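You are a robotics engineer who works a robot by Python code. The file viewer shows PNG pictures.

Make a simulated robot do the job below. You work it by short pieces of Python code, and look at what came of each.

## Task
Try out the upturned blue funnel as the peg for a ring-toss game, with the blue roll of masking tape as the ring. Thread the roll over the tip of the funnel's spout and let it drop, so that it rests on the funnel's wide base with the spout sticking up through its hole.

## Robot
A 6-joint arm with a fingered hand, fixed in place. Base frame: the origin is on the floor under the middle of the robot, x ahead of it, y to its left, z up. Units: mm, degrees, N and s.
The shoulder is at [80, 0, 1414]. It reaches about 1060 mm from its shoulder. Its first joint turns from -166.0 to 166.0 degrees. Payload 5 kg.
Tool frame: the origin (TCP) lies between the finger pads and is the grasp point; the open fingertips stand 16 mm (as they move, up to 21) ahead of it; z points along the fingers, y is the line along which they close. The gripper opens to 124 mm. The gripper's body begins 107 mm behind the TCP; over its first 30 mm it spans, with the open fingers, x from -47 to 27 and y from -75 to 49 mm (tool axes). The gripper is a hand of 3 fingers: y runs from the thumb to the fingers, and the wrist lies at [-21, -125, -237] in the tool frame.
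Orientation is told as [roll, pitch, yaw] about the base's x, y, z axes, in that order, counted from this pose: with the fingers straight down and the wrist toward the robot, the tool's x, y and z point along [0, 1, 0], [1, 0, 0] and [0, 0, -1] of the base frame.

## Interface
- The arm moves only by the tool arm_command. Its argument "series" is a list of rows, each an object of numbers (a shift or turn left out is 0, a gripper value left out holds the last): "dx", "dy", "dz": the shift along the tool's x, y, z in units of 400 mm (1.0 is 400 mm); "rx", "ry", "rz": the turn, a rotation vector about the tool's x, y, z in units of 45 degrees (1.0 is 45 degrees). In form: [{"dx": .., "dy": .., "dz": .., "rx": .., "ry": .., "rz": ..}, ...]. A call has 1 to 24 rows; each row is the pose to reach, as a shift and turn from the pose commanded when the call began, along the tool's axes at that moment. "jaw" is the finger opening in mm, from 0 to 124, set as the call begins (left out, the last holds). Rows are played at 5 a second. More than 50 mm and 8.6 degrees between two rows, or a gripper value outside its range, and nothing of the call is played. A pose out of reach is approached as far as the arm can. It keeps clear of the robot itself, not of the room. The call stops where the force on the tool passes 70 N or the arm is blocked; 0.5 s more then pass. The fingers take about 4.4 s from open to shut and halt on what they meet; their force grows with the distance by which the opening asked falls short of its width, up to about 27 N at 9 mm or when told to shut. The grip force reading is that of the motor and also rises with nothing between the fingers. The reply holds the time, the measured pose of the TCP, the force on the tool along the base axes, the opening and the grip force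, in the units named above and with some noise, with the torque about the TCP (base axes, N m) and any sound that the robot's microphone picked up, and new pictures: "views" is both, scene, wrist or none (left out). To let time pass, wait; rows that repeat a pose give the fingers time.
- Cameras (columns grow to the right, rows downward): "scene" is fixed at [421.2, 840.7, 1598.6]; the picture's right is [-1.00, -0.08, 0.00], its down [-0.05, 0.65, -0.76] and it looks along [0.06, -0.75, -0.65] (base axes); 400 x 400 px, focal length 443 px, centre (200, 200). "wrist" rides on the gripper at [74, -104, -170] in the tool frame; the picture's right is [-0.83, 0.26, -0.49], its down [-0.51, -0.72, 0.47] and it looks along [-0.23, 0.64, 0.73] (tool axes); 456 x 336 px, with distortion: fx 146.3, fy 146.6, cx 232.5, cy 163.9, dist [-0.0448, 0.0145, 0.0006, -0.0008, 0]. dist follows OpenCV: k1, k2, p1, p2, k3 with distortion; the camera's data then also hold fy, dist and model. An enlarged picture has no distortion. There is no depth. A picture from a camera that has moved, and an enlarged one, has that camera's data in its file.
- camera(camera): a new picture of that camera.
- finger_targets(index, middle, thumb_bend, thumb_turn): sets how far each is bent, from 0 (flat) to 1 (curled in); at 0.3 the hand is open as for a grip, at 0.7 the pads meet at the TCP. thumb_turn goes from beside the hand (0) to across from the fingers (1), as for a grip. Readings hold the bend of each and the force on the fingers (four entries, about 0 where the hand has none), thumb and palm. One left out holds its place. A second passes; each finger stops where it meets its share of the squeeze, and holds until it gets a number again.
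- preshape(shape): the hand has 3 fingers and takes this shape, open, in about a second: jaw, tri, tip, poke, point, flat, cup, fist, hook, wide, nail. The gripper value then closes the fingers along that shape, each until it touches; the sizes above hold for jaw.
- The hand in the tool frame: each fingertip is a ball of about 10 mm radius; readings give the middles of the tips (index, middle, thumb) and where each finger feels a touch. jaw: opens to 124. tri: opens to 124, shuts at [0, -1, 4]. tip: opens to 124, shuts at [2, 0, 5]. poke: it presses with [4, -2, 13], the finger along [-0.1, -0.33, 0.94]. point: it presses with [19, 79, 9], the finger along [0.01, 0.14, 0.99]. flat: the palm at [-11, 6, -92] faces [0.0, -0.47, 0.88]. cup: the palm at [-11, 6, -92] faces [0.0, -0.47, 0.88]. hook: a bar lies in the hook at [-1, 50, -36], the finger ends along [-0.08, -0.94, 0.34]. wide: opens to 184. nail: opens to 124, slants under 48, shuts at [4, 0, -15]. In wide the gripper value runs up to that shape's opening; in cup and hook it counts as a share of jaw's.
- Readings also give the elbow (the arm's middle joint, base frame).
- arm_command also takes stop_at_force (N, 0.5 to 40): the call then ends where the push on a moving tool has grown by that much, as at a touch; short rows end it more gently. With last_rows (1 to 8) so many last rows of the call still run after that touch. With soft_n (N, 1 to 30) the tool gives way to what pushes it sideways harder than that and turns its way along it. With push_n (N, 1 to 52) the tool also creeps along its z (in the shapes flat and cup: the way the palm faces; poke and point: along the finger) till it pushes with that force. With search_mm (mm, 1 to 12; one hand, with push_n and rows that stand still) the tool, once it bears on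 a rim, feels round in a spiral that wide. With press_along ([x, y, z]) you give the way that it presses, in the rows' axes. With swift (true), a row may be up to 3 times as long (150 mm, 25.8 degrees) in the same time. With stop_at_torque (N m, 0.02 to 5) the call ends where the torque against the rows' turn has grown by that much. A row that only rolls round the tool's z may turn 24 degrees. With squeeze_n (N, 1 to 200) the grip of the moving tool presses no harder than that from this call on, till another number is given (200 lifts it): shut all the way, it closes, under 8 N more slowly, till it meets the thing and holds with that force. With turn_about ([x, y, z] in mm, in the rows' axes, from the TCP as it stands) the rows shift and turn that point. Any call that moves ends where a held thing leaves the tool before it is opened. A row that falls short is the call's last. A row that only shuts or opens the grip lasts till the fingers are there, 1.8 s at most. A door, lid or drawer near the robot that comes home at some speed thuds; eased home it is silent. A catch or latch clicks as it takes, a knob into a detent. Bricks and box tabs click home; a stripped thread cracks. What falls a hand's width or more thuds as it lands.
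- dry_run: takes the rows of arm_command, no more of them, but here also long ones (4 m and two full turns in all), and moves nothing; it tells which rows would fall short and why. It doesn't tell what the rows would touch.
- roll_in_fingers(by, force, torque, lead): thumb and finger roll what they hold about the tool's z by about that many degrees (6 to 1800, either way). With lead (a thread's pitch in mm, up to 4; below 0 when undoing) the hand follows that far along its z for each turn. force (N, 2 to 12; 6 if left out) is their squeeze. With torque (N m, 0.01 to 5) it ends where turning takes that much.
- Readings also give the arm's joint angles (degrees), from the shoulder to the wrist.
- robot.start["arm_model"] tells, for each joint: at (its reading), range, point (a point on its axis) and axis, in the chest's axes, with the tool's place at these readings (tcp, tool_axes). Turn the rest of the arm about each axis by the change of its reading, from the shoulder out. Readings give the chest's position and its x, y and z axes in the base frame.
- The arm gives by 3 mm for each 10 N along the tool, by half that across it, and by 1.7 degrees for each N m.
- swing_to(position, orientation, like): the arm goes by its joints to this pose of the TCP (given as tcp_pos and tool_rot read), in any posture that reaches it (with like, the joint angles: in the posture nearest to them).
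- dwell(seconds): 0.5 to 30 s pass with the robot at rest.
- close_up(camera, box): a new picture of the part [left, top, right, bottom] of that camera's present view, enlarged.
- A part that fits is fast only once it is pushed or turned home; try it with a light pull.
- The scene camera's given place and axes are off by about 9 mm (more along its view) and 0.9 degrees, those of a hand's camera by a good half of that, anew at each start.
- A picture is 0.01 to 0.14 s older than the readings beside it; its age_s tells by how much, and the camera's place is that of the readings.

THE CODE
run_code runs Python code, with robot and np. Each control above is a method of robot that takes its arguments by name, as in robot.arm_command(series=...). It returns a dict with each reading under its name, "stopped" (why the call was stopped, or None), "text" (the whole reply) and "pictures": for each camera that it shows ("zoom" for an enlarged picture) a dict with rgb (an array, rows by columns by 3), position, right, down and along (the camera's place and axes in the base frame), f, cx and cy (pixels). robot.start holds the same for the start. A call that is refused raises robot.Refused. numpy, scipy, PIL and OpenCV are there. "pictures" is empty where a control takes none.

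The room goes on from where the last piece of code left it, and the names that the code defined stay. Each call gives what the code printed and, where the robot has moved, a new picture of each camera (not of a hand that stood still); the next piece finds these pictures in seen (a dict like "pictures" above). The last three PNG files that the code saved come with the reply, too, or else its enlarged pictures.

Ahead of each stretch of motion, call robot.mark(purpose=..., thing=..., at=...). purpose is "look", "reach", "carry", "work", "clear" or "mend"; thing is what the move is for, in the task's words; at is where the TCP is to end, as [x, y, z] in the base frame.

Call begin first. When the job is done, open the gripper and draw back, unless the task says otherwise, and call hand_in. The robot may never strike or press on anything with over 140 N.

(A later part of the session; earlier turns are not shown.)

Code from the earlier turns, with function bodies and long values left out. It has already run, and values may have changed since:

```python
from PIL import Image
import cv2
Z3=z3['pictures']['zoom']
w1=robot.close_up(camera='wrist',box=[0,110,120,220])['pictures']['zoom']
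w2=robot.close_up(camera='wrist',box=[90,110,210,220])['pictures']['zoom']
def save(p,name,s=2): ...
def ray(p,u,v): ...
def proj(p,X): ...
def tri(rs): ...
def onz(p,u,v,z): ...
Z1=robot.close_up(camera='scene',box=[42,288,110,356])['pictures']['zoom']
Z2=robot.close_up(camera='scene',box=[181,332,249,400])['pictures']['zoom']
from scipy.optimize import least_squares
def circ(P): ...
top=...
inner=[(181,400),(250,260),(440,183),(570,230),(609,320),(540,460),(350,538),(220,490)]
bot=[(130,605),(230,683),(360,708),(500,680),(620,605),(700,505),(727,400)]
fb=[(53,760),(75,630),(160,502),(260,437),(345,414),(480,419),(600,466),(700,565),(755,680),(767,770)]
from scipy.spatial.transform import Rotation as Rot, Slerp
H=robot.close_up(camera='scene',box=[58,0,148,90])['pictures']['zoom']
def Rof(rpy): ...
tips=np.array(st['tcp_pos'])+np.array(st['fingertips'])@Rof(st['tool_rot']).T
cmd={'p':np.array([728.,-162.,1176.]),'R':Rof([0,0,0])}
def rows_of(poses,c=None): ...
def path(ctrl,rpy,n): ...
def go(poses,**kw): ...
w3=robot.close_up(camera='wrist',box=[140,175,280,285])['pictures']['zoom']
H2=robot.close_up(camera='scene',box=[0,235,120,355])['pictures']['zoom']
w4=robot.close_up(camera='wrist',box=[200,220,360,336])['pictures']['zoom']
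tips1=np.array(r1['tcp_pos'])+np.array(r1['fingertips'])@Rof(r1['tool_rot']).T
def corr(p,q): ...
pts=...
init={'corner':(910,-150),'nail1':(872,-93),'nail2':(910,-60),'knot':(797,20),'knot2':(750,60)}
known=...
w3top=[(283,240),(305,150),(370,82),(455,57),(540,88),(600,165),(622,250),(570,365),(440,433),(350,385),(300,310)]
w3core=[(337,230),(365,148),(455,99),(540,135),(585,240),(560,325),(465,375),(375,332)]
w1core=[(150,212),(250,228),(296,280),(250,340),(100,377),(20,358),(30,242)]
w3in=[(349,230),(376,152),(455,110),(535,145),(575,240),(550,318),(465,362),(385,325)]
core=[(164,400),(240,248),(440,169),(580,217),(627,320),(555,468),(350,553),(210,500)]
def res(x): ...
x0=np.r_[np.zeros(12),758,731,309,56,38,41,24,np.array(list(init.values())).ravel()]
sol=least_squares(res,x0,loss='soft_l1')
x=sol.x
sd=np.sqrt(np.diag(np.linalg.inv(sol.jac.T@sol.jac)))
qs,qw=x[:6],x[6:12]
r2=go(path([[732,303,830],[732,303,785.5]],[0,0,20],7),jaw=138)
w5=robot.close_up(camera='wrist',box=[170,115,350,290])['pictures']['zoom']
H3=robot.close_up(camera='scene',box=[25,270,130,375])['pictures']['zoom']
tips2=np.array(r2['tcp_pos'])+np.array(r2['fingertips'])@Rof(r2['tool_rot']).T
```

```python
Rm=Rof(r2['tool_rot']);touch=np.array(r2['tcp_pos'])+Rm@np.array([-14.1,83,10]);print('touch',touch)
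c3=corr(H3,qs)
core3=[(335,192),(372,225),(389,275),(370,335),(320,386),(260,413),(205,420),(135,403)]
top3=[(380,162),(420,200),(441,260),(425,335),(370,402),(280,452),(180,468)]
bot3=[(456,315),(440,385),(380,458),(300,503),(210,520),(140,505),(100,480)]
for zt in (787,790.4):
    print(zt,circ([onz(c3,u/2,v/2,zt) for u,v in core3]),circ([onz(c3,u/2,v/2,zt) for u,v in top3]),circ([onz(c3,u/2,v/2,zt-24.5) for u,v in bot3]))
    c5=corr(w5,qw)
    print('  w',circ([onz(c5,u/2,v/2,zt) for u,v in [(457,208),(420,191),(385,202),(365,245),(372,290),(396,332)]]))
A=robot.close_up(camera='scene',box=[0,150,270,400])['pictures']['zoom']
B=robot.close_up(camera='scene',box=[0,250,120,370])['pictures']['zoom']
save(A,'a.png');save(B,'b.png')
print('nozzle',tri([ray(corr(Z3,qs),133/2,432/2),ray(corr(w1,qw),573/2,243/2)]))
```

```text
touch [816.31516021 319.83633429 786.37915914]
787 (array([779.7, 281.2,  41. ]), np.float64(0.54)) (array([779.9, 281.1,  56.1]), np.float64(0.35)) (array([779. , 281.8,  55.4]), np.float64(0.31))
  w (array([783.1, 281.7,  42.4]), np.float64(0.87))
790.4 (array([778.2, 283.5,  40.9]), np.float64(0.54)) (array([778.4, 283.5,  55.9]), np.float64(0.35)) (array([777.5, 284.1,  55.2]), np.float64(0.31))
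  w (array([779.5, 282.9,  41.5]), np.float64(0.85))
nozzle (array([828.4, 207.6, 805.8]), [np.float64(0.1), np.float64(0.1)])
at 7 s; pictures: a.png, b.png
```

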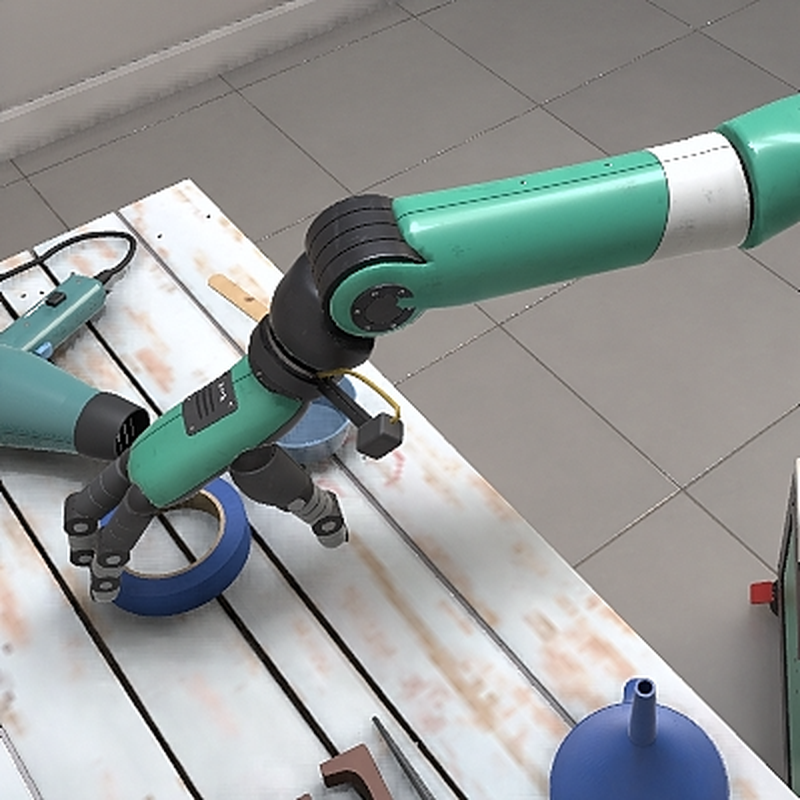

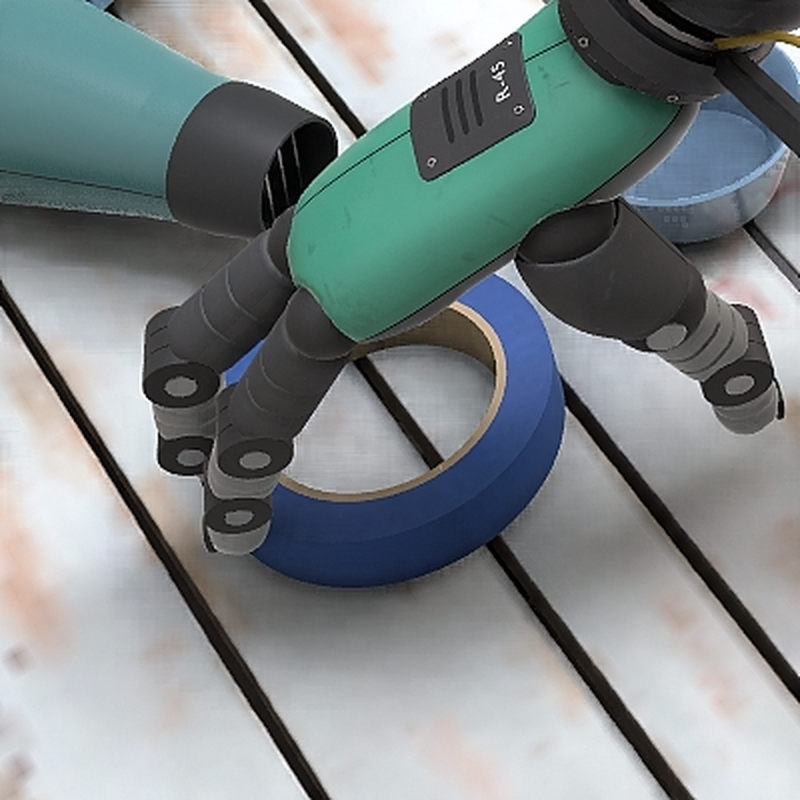

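```python
robot.mark(purpose='mend',thing='blue roll of masking tape',at=[779.5,282,818])
r3=go(path([[732,303,822],[738,300,824],[780.5,282,818]],[0,0,20],7),jaw=142)
H4=robot.close_up(camera='scene',box=[0,250,120,370])['pictures']['zoom']
w6=robot.close_up(camera='wrist',box=[150,130,330,290])['pictures']['zoom']
def overlay(p,q,circles,name):
    im=cv2.resize(p['rgb'],None,fx=2,fy=2,interpolation=cv2.INTER_CUBIC).copy()
    for c,r_ in circles:
        a=np.linspace(0,2*np.pi,48);X=np.array(c)+np.stack([np.cos(a),np.sin(a),0*a],1)*r_
        for u,v in proj(corr(p,q),X)*2: cv2.circle(im,(int(u),int(v)),2,(255,0,0),-1)
    Image.fromarray(im).save(name)
cs=[([779.5,282,788],56),([779.5,282,788],38)]
overlay(H4,qs,cs,'a.png');overlay(w6,qw,cs,'b.png')
```

```text
t: 8.4
tcp_pos: [778.1, 283.2, 817.0]
tool_rot: [0.1, 0.1, 19.9]
force: [-0.1, 0.1, -0.4]
ft_torque: [0.0, 0.01, -0.04]
grip_width: 141.3
finger_force: 0.1
shape: wide
bend: [0.27, 0.26, 0.1, 0.98]
finger forces: [0.1, 0.1, 0.0, 0.1, 0.0, 0.0]
fingertips: [[8.9, 80.0, -1.7], [-16.1, 80.5, -1.3], [-0.3, -82.3, -2.6]]
joint angles: [-20.5, 33.1, 0.0, 57.9, -0.5, -54.1, 0.8]
elbow: [322.0, 88.6, 1088.7]
joints allow a turn about the tool's z of: [60.0, -50.0]
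chest position: [0.4, -1.1, 1414.2]
chest axes: [[1.0, 0.0, 0.0], [0.0, 1.0, 0.0], [0.0, 0.0, 1.0]]
at 8 s; pictures: scene, wrist, a.png, b.png
```

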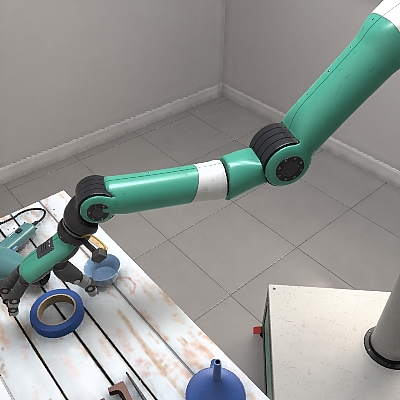

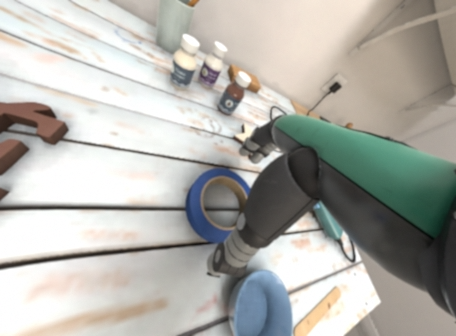

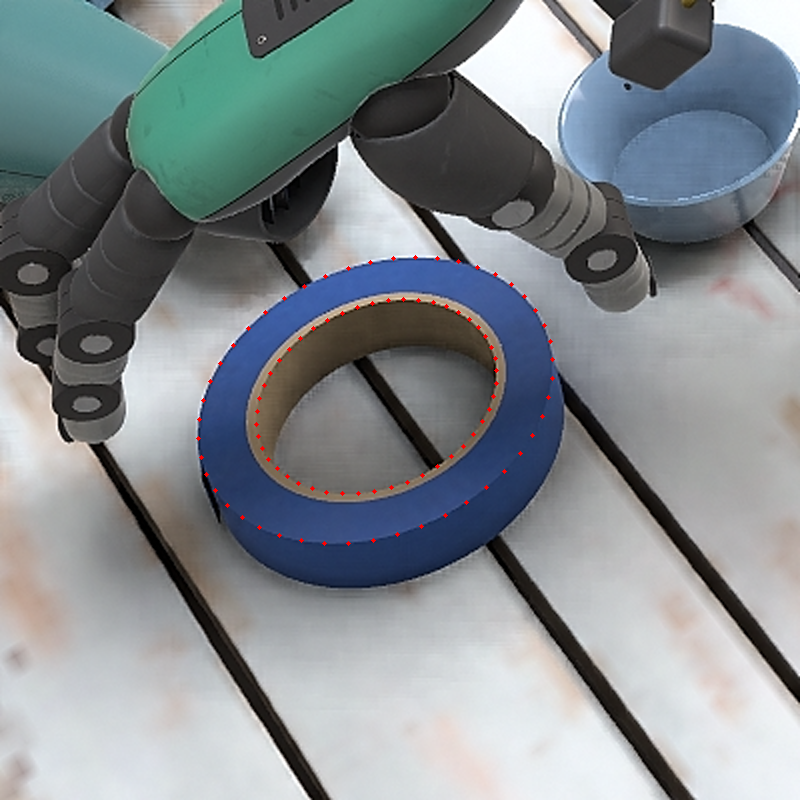

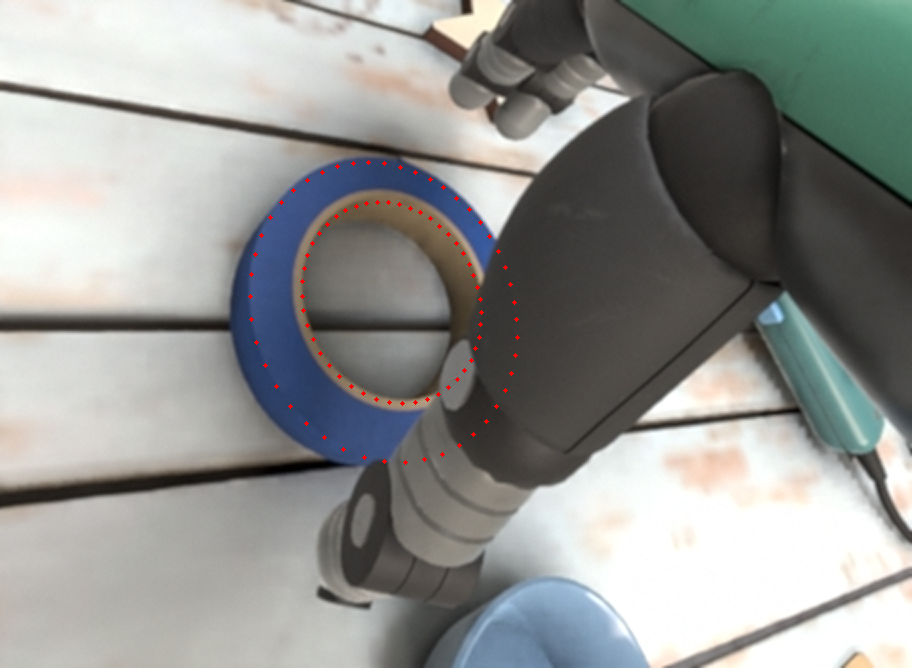

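```python
robot.mark(purpose='reach',thing='blue roll of masking tape',at=[779.5,283,782])
r4=go(path([[781.5,282.5,783]],[0,0,20],4),stop_at_force=6)
H4=robot.close_up(camera='scene',box=[0,250,120,370])['pictures']['zoom']
w6=robot.close_up(camera='wrist',box=[150,130,330,290])['pictures']['zoom']
overlay(H4,qs,cs,'a.png');overlay(w6,qw,cs,'b.png')
```

```text
t: 10.3
tcp_pos: [780.1, 281.7, 782.5]
tool_rot: [0.1, 0.0, 19.8]
force: [0.2, -0.2, -0.2]
ft_torque: [0.0, -0.01, 0.01]
grip_width: 141.3
finger_force: 0.1
shape: wide
bend: [0.27, 0.26, 0.1, 0.98]
finger forces: [0.0, 0.0, 0.0, 0.0, 0.0, 0.0]
fingertips: [[8.9, 80.0, -1.7], [-16.1, 80.5, -1.3], [-0.3, -82.3, -2.6]]
joint angles: [-20.5, 34.3, 0.0, 50.5, -0.6, -47.8, 0.9]
elbow: [331.2, 92.9, 1090.8]
joints allow a turn about the tool's z of: [50.0, -40.0]
chest position: [0.4, -1.1, 1414.2]
chest axes: [[1.0, 0.0, 0.0], [0.0, 1.0, 0.0], [0.0, 0.0, 1.0]]
at 10 s; pictures: scene, wrist, a.png, b.png
```

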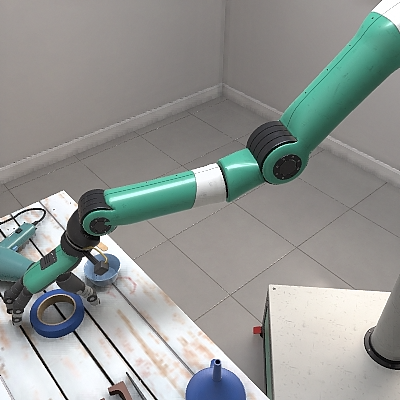

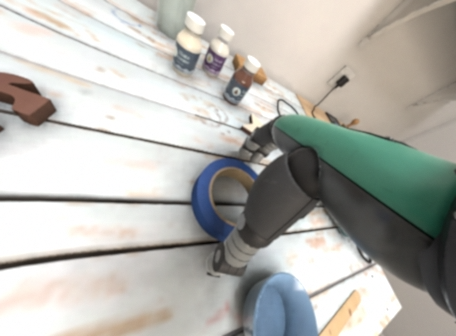

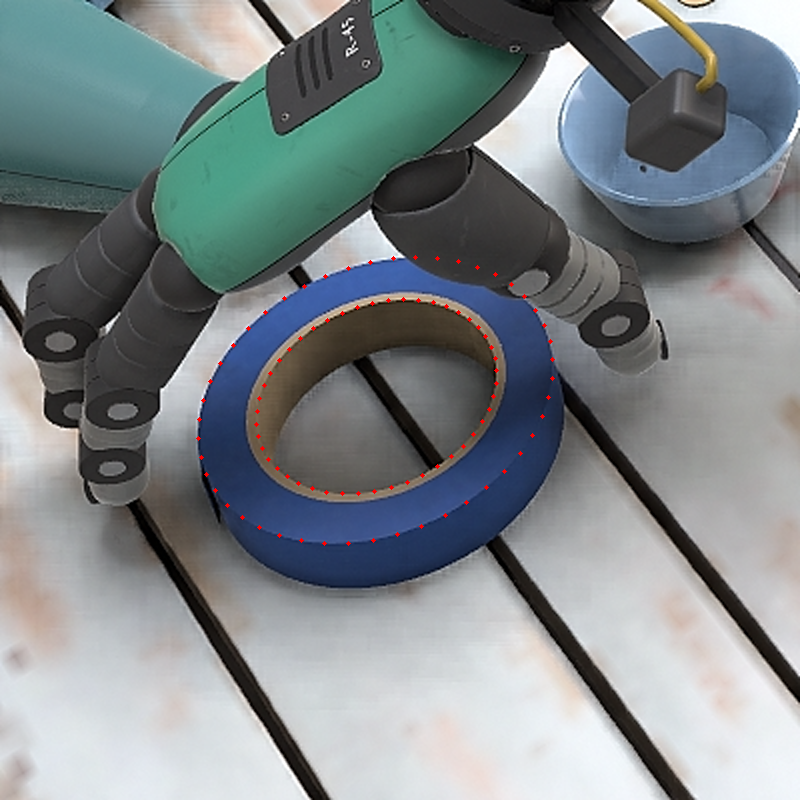

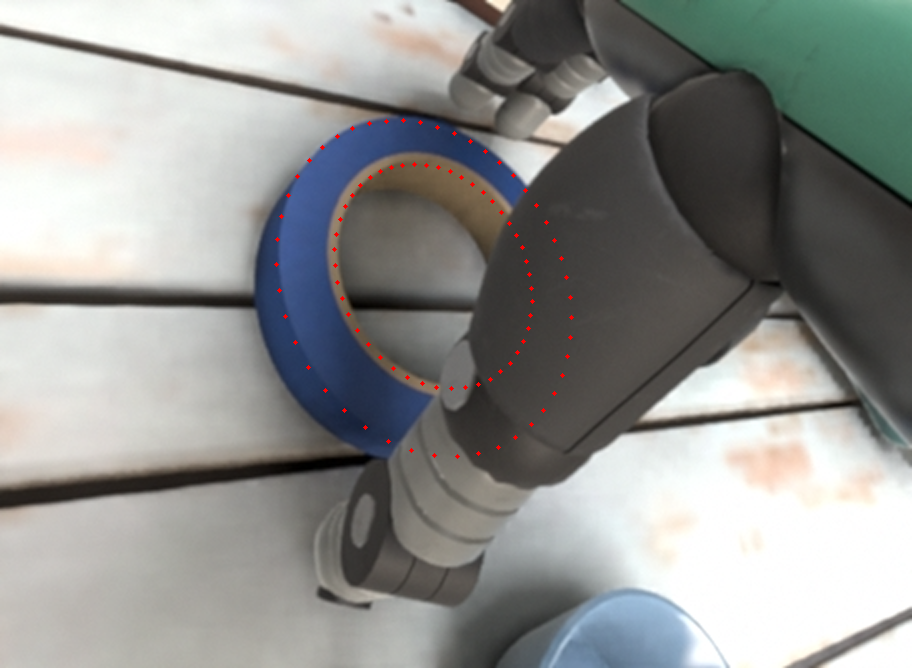

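```python
robot.mark(purpose='reach',thing='blue roll of masking tape',at=[780,282,782])
hold=lambda n:[(cmd['p'].copy(),cmd['R'].copy())]*n
r5=go(hold(1),jaw=90,squeeze_n=12)
H4=robot.close_up(camera='scene',box=[5,260,110,365])['pictures']['zoom']
w6=robot.close_up(camera='wrist',box=[150,130,330,290])['pictures']['zoom']
overlay(H4,qs,cs,'a.png');overlay(w6,qw,cs,'b.png')
```

```text
t: 11.6
tcp_pos: [780.1, 281.8, 782.7]
tool_rot: [-0.1, -0.1, 19.8]
force: [-0.8, 0.4, -0.7]
mean force: [-0.1, 0.01, -0.16]
ft_torque: [0.01, -0.03, 0.03]
grip_width: 108.4
finger_force: 11.9
shape: wide
bend: [0.36, 0.35, 0.35, 0.98]
finger forces: [7.3, 2.4, 0.0, 0.0, 9.4, 0.1]
fingertips: [[9.4, 61.8, 4.4], [-14.9, 62.6, 5.2], [0.3, -62.2, 3.7]]
touch: [[9.2, 53.7, 2.5], [-13.5, 55.6, 5.1], [1.3, -52.7, -1.1]]
joint angles: [-20.5, 34.2, 0.0, 50.6, -0.6, -47.7, 0.9]
elbow: [328.4, 90.8, 1093.5]
joints allow a turn about the tool's z of: [50.0, -40.0]
chest position: [0.4, -1.1, 1414.2]
chest axes: [[1.0, 0.0, 0.0], [0.0, 1.0, 0.0], [0.0, 0.0, 1.0]]
at 12 s; pictures: scene, wrist, a.png, b.png
```

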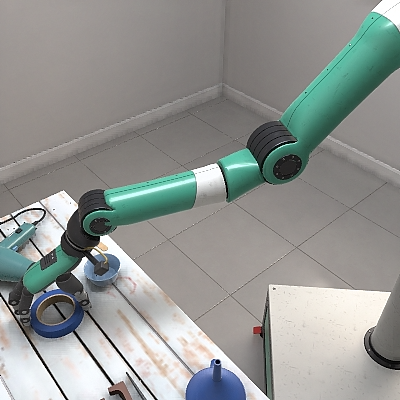

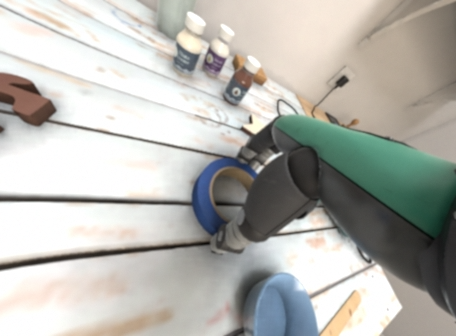

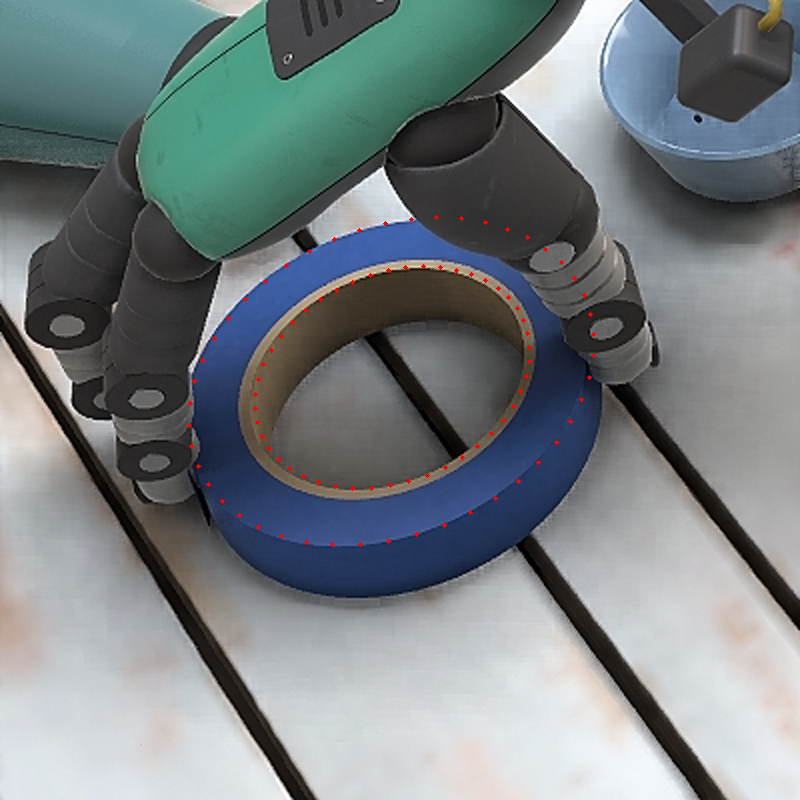

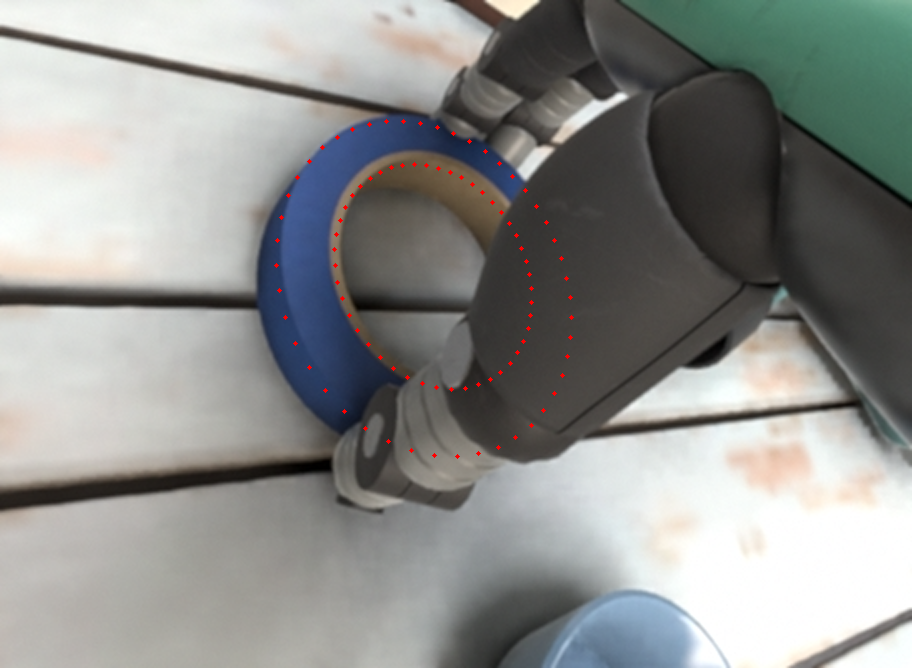

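```python
P=path([[781.5,282.5,920],[720,310,965],[425,432,938]],[0,0,32],18)
print(np.array([p for p,_ in P]).round())
d=robot.dry_run(series=rows_of(P+[([425,432,820],Rof([0,0,32]))]))['text'];print(d)
if 'every row is in reach' in d:
    robot.mark(purpose='carry',thing='blue roll of masking tape',at=[424,432,938])
    r6=go(P)
    H5=robot.close_up(camera='scene',box=[160,290,270,400])['pictures']['zoom']
    w7=robot.close_up(camera='wrist',box=[140,130,320,290])['pictures']['zoom']
    fc=[([423.8,431.5,765],57.5),([423.8,431.5,885],6)]
    overlay(H5,qs,fc,'a.png');overlay(w7,qw,fc,'b.png')
```

```text
[[781. 283. 788.]
 [781. 283. 802.]
 [779. 284. 825.]
 [773. 286. 854.]
 [759. 292. 883.]
 [737. 302. 908.]
 [710. 313. 924.]
 [679. 326. 934.]
 [648. 339. 940.]
 [617. 352. 944.]
 [585. 366. 945.]
 [553. 379. 945.]
 [522. 392. 945.]
 [491. 405. 943.]
 [464. 416. 941.]
 [443. 425. 940.]
 [430. 430. 938.]
 [425. 432. 938.]]
every row is in reach
fingertips at the last pose, as now bent (base frame): [[471.0, 473.0, 815.0], [485.0, 453.0, 815.0], [371.0, 399.0, 816.0]]
t: 15.5
tcp_pos: [424.1, 433.5, 935.4]
tool_rot: [-0.1, -0.1, 32.1]
force: [0.5, 0.3, -0.5]
ft_torque: [0.0, -0.03, -0.02]
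grip_width: 105.5
finger_force: 12.1
shape: wide
bend: [0.37, 0.36, 0.36, 0.98]
finger forces: [7.2, 3.0, 0.0, 0.1, 10.2, 0.0]
fingertips: [[8.2, 60.9, 5.4], [-15.5, 62.4, 5.2], [0.8, -63.2, 3.5]]
touch: [[8.4, 54.2, 3.6], [-12.4, 55.4, 4.5], [1.2, -54.2, -0.3]]
joint angles: [-54.5, 8.0, 0.0, 114.8, -13.4, -87.9, 18.6]
elbow: [138.0, 79.5, 1007.3]
joints allow a turn about the tool's z of: [60.0, -100.0]
chest position: [0.3, -1.1, 1414.2]
chest axes: [[1.0, 0.0, 0.0], [0.0, 1.0, 0.0], [0.0, 0.0, 1.0]]
at 16 s; pictures: scene, wrist, a.png, b.png
```

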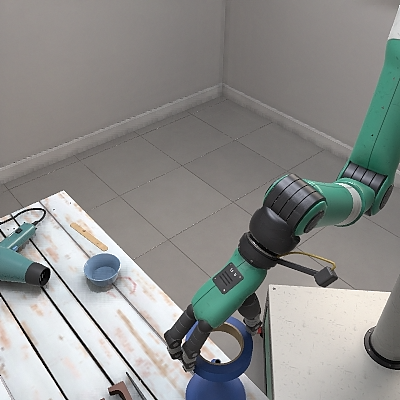

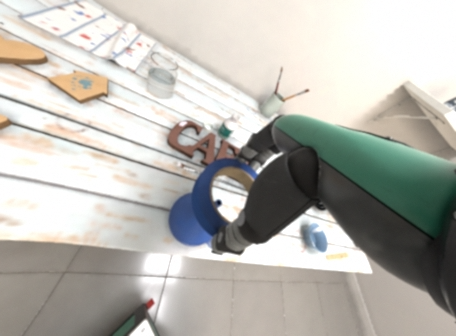

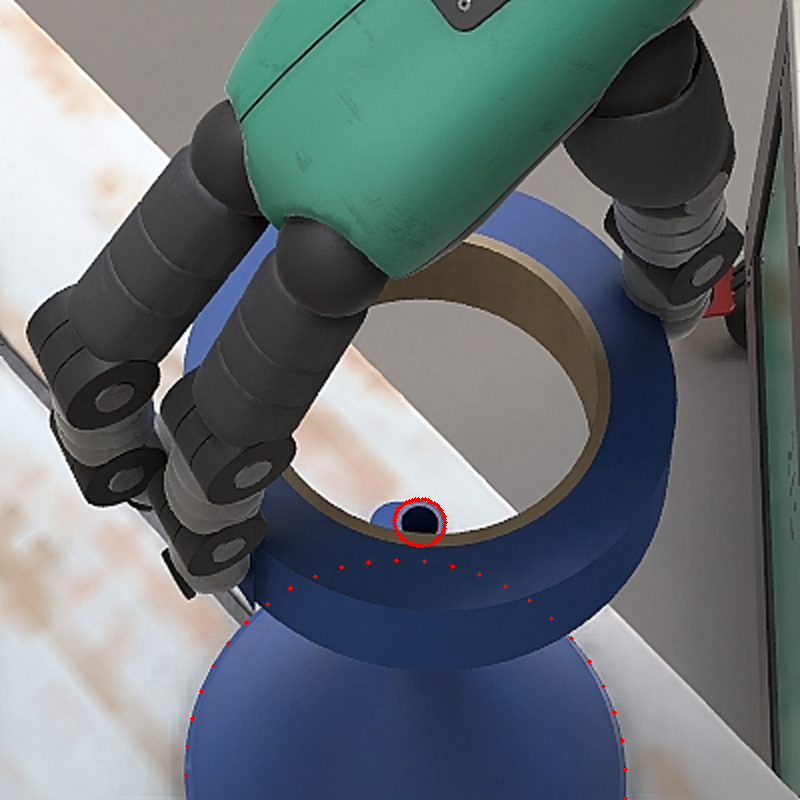

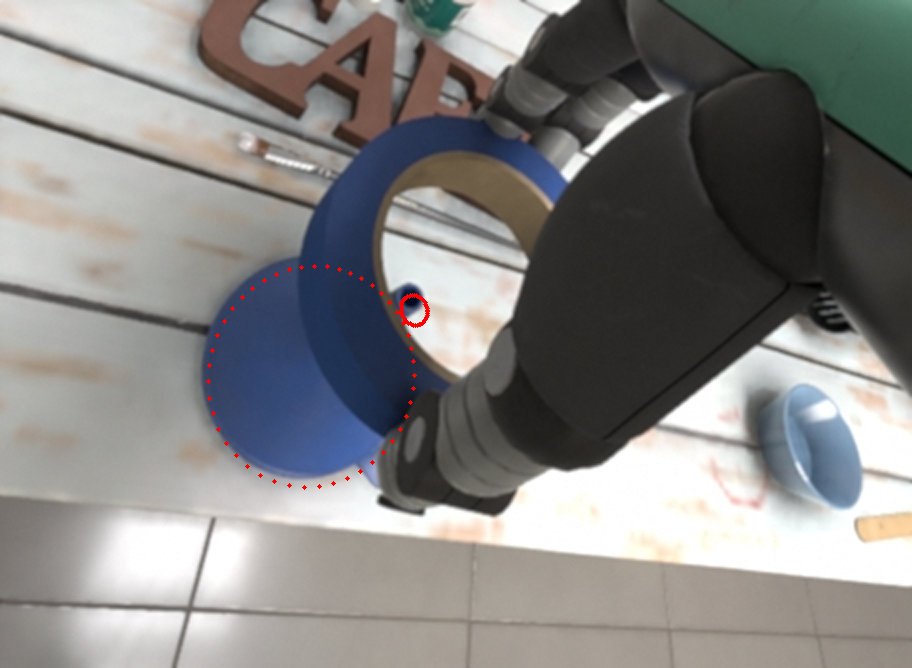

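```python
cH=corr(H5,qs);cw=corr(w7,qw)
print('tip',tri([ray(cH,420/2,521/2),ray(cw,410/2,297/2)]))
coreH=[(470,233),(545,268),(595,330),(610,400),(585,480),(520,530),(430,547),(340,525),(283,478)]
coreW=[(553,205),(510,165),(455,151),(405,170),(378,215),(373,255),(385,310),(420,362),(450,382)]
for z in (936,941,946):
    print(z,circ([onz(cH,u/2,v/2,z) for u,v in coreH]),circ([onz(cw,u/2,v/2,z) for u,v in coreW]))
fw=[(296,257),(250,276),(215,322),(203,375),(218,430),(255,465),(305,476),(350,464)]
for z in (760,765,770):
    print(z,circ([onz(cw,u/2,v/2,z) for u,v in fw]),circ([onz(corr(Z2,qs),u/2,v/2,z) for u,v in fb]))
```

```text
tip (array([422.9, 436. , 891.2]), [np.float64(1.4), np.float64(1.4)])
936 (array([423.4, 425.9,  41.2]), np.float64(0.56)) (array([429.4, 432. ,  43.6]), np.float64(0.52))
941 (array([423.4, 429. ,  40.9]), np.float64(0.55)) (array([425.5, 432.2,  42.3]), np.float64(0.51))
946 (array([423.4, 432.1,  40.6]), np.float64(0.55)) (array([421.6, 432.5,  41. ]), np.float64(0.49))
760 (array([426.1, 437.5,  58.7]), np.float64(0.89)) (array([423.8, 428.7,  58. ]), np.float64(0.38))
765 (array([424.3, 437.6,  57.8]), np.float64(0.88)) (array([423.8, 431.2,  57.6]), np.float64(0.38))
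770 (array([422.4, 437.6,  57. ]), np.float64(0.86)) (array([423.8, 433.6,  57.3]), np.float64(0.37))
at 16 s; pictures: none, as the robot has not moved
```

```python
robot.mark(purpose='carry',thing='blue roll of masking tape over the funnel spout',at=[424,436.5,834])
r7=go(path([[425,436,910],[425,436,880],[425,436,835]],[0,0,32],8),stop_at_force=4)
H6=robot.close_up(camera='scene',box=[165,300,265,400])['pictures']['zoom']
w8=robot.close_up(camera='wrist',box=[160,130,320,270])['pictures']['zoom']
save(H6,'a.png');save(w8,'b.png')
```

```text
t: 20.1
tcp_pos: [424.1, 437.2, 834.1]
tool_rot: [-0.1, 0.0, 32.1]
force: [0.0, -0.2, -1.1]
ft_torque: [0.01, 0.02, 0.04]
grip_width: 105.5
finger_force: 11.3
shape: wide
bend: [0.37, 0.36, 0.36, 0.98]
finger forces: [7.2, 3.0, 0.0, 0.0, 10.2, 0.1]
fingertips: [[8.2, 60.9, 5.4], [-15.5, 62.4, 5.2], [0.8, -63.2, 3.5]]
touch: [[8.2, 54.0, 2.8], [-12.8, 55.7, 5.4], [1.0, -53.9, -1.0]]
joint angles: [-54.7, 3.9, 0.0, 103.0, -14.1, -72.6, 22.6]
elbow: [121.8, 55.7, 1002.0]
joints allow a turn about the tool's z of: [90.0, -140.0]
chest position: [0.4, -1.0, 1414.2]
chest axes: [[1.0, 0.0, 0.0], [0.0, 1.0, -0.0001], [0.0, 0.0001, 1.0]]
at 20 s; pictures: scene, wrist, a.png, b.png
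```

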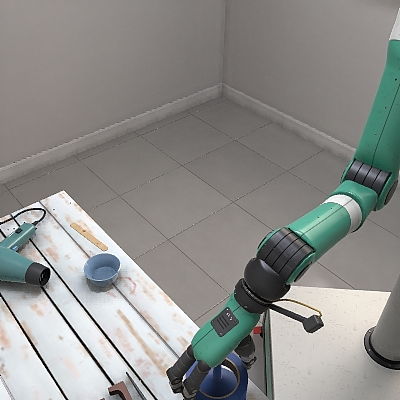

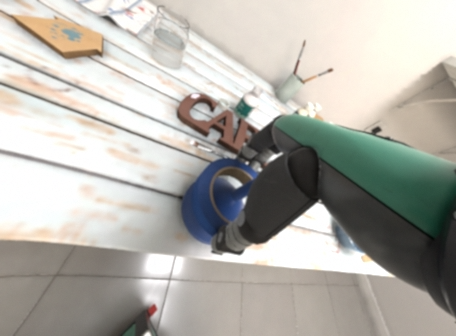

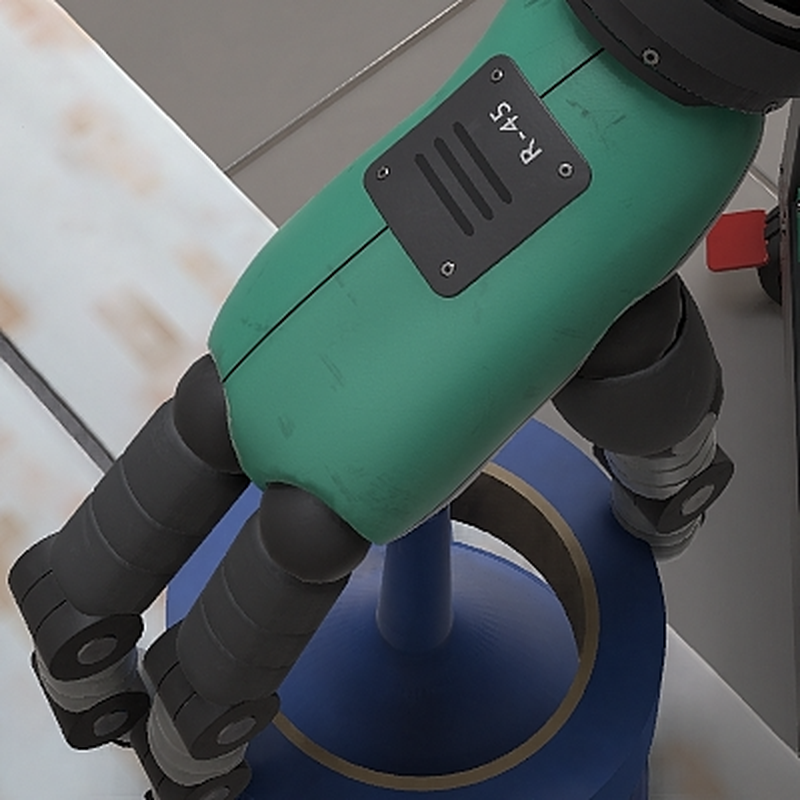

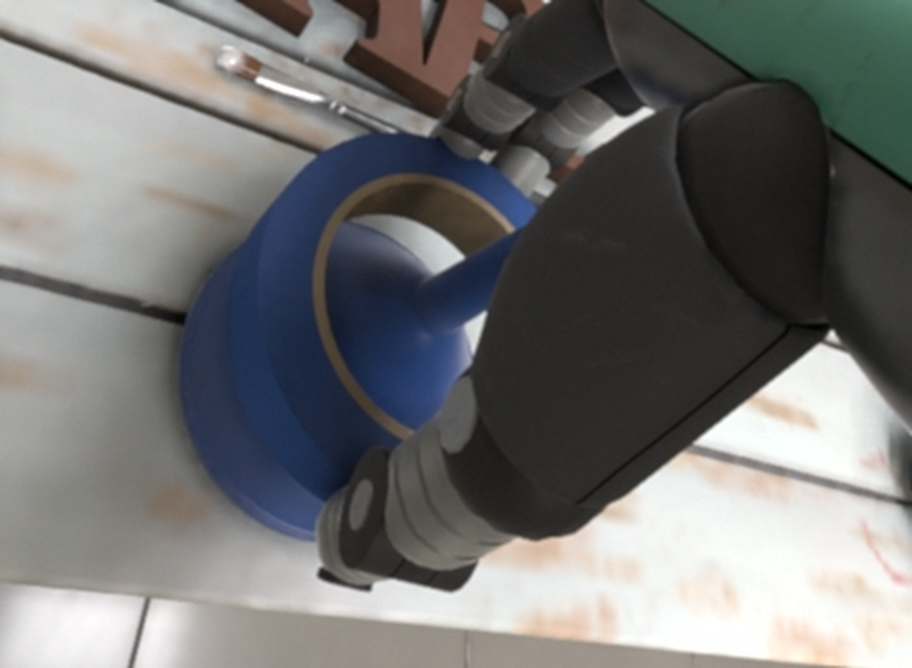

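```python
robot.mark(purpose='clear',thing='blue roll of masking tape',at=[424,437,834])
r8=go(hold(1),jaw=145)
H7=robot.close_up(camera='scene',box=[165,300,265,400])['pictures']['zoom']
w9=robot.close_up(camera='wrist',box=[160,130,320,270])['pictures']['zoom']
save(H7,'a.png');save(w9,'b.png')
```

```text
t: 22.0
tcp_pos: [424.1, 437.2, 834.6]
tool_rot: [-0.1, 0.0, 32.1]
force: [0.0, -0.1, 0.4]
mean force: [-0.09, 0.08, -0.46]
ft_torque: [-0.01, 0.03, 0.0]
grip_width: 144.9
finger_force: 0.1
shape: wide
bend: [0.26, 0.26, 0.04, 0.99]
finger forces: [0.0, 0.0, 0.0, 0.2, 0.1, 0.0]
fingertips: [[9.5, 81.3, -1.5], [-16.0, 82.0, -0.9], [-0.2, -83.4, -3.6]]
joint angles: [-54.7, 3.9, 0.0, 103.0, -14.1, -72.7, 22.6]
elbow: [121.8, 55.7, 1002.0]
joints allow a turn about the tool's z of: [90.0, -140.0]
chest position: [0.4, -1.0, 1414.2]
chest axes: [[1.0, 0.0, 0.0], [0.0, 1.0, 0.0], [0.0, 0.0, 1.0]]
at 22 s; pictures: scene, wrist, a.png, b.png
```

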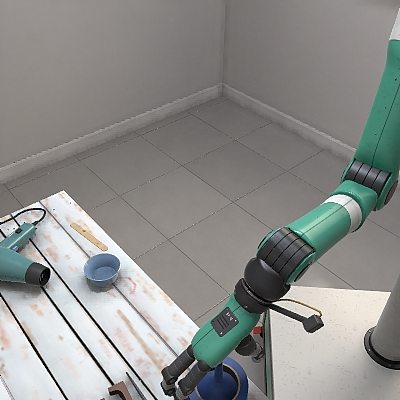

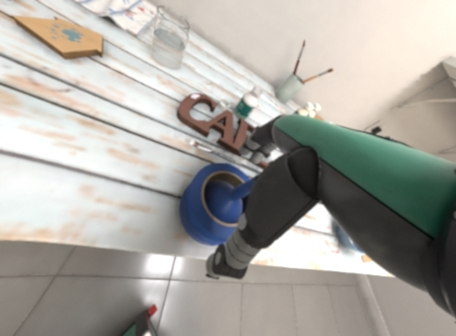

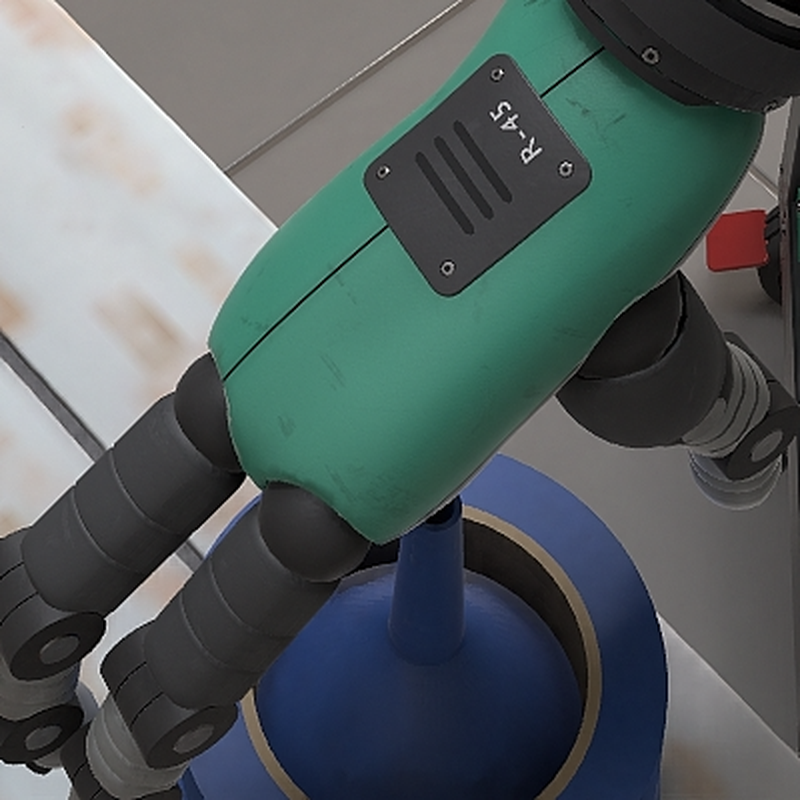

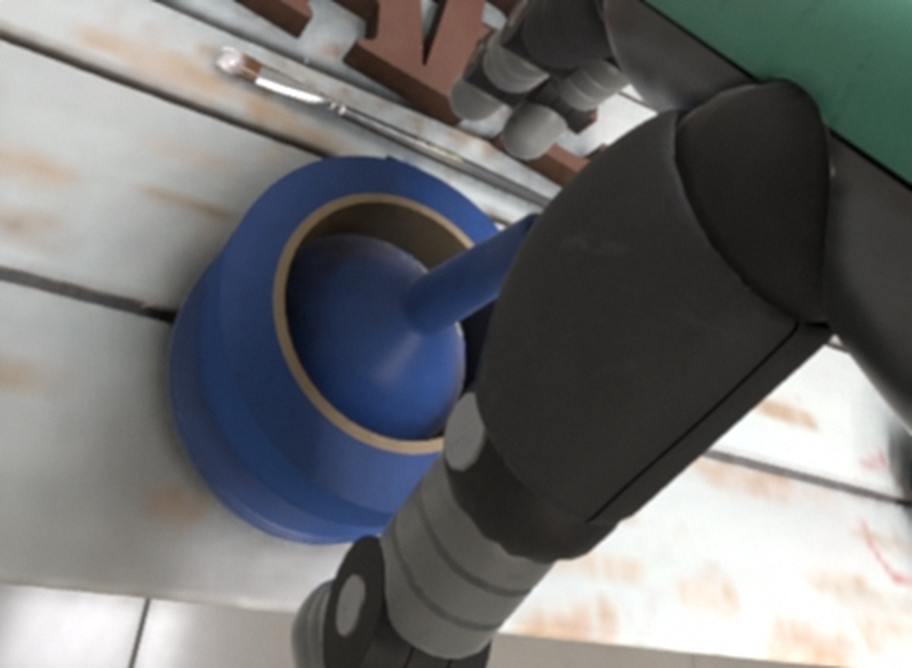

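```python
P=path([[425,436,1020]],[0,0,32],8)
d=robot.dry_run(series=rows_of(P))['text'];print(d)
if 'every row is in reach' in d:
    robot.mark(purpose='clear',thing='blue roll of masking tape on the funnel',at=[424,437,1020])
    r9=go(P)
    H8=robot.close_up(camera='scene',box=[181,332,249,400])['pictures']['zoom']
    w10=robot.close_up(camera='wrist',box=[135,185,235,265])['pictures']['zoom']
    A=robot.close_up(camera='scene',box=[0,150,270,400])['pictures']['zoom']
    save(H8,'a.png');save(w10,'b.png');save(np.hstack([Z3['rgb'],A['rgb']]),'c.png')
```

```text
every row is in reach
fingertips at the last pose, as now bent (base frame): [[488.0, 487.0, 1022.0], [502.0, 466.0, 1021.0], [353.0, 392.0, 1024.0]]
t: 24.1
tcp_pos: [422.5, 436.2, 1020.4]
tool_rot: [-0.1, 0.0, 32.1]
force: [0.1, 0.5, -0.2]
ft_torque: [0.0, 0.01, 0.0]
grip_width: 145.6
finger_force: 0.1
shape: wide
bend: [0.26, 0.26, 0.04, 0.99]
finger forces: [0.0, 0.0, 0.0, 0.0, 0.0, 0.1]
fingertips: [[9.5, 81.3, -1.5], [-16.0, 82.0, -0.9], [-0.2, -83.4, -3.6]]
joint angles: [-54.8, 14.9, 0.0, 120.6, -13.7, -100.4, 15.9]
elbow: [164.1, 116.4, 1023.5]
joints allow a turn about the tool's z of: [40.0, -90.0]
chest position: [0.4, -1.0, 1414.2]
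chest axes: [[1.0, 0.0, 0.0], [0.0, 1.0, -0.0001], [0.0, 0.0001, 1.0]]
at 24 s; pictures: scene, wrist, a.png, b.png, c.png
```

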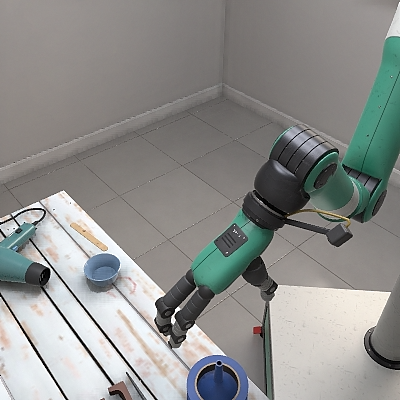

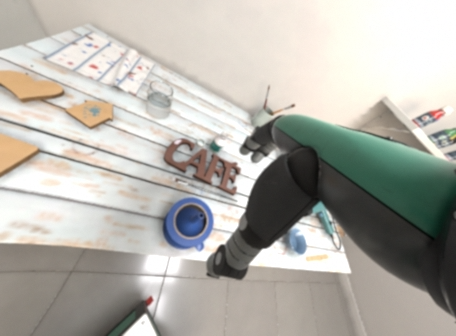

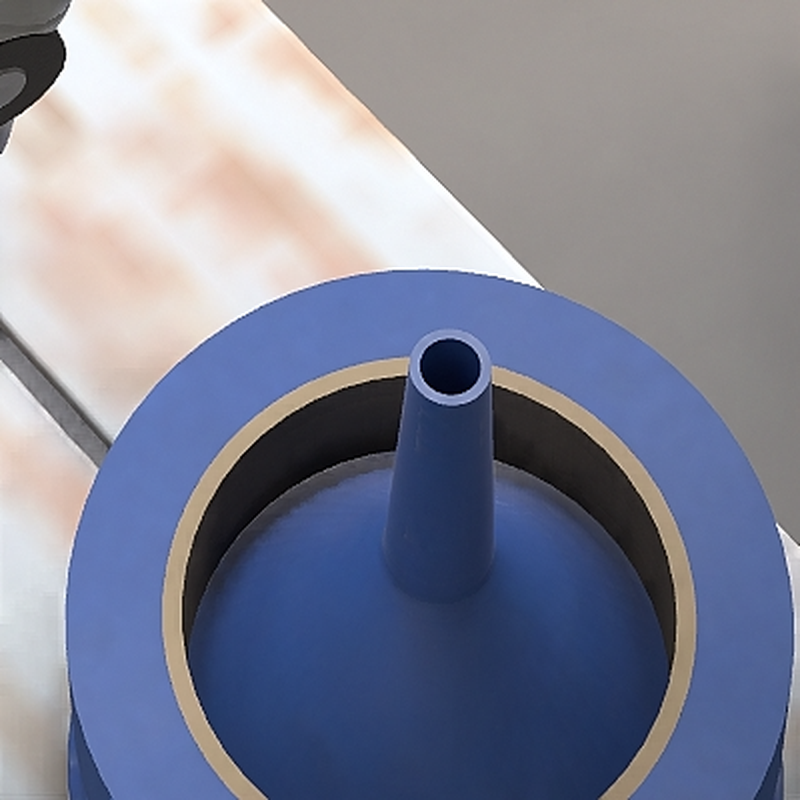

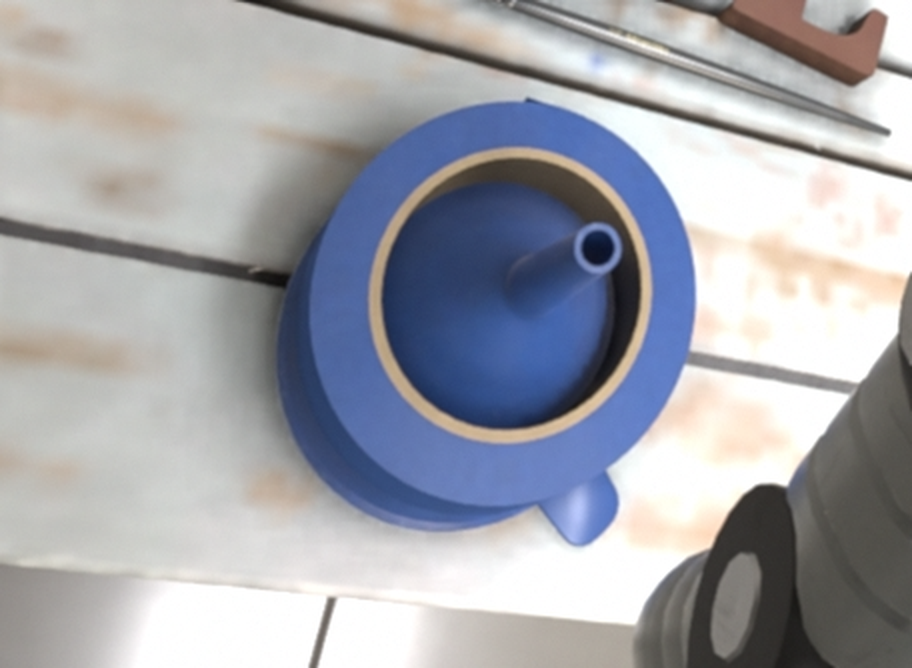

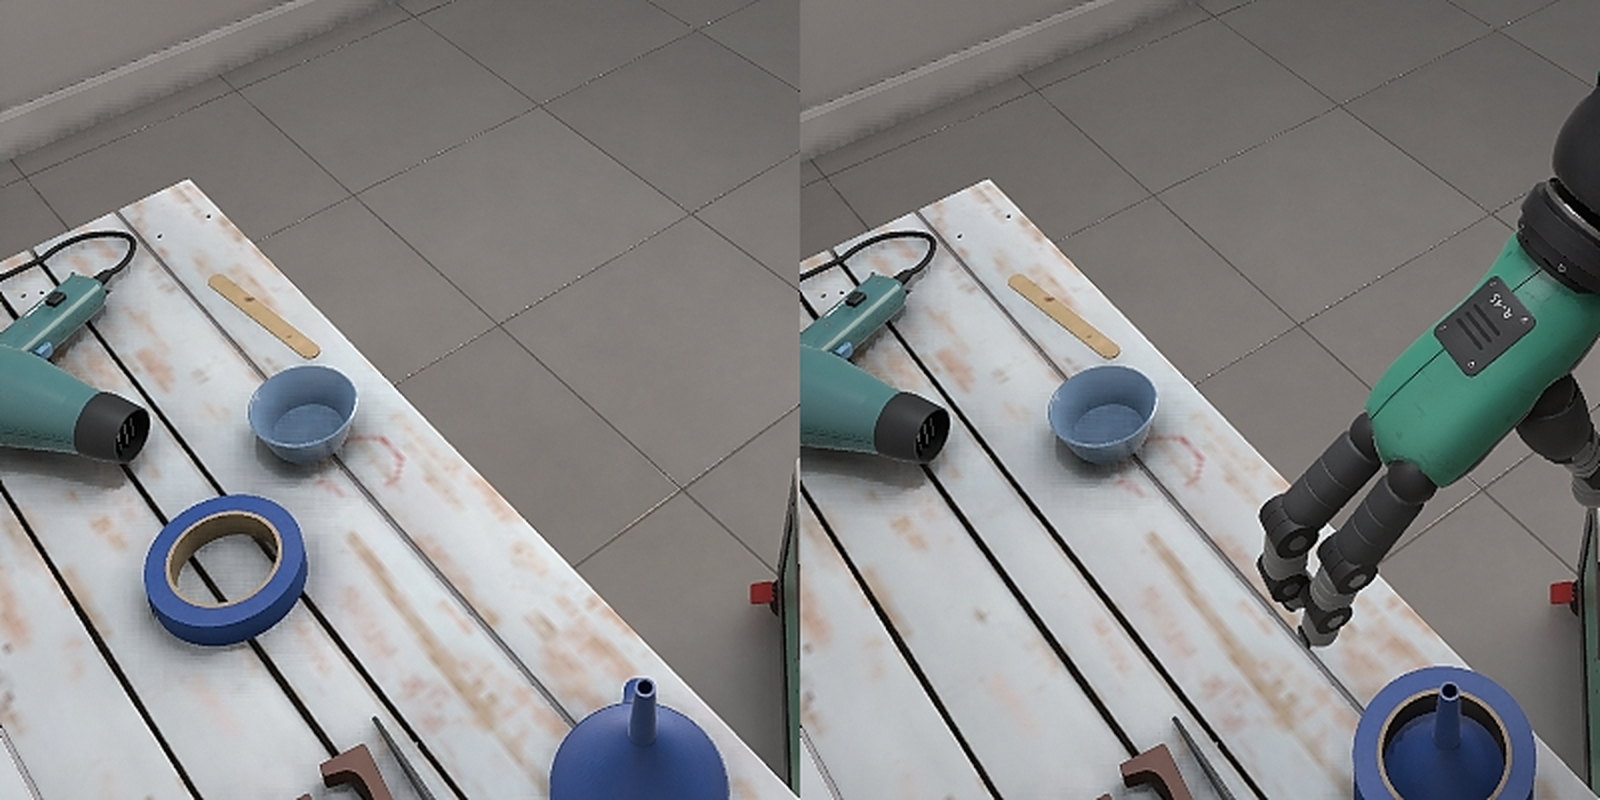

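Request:
hand_in()

```text
Handed in.
```

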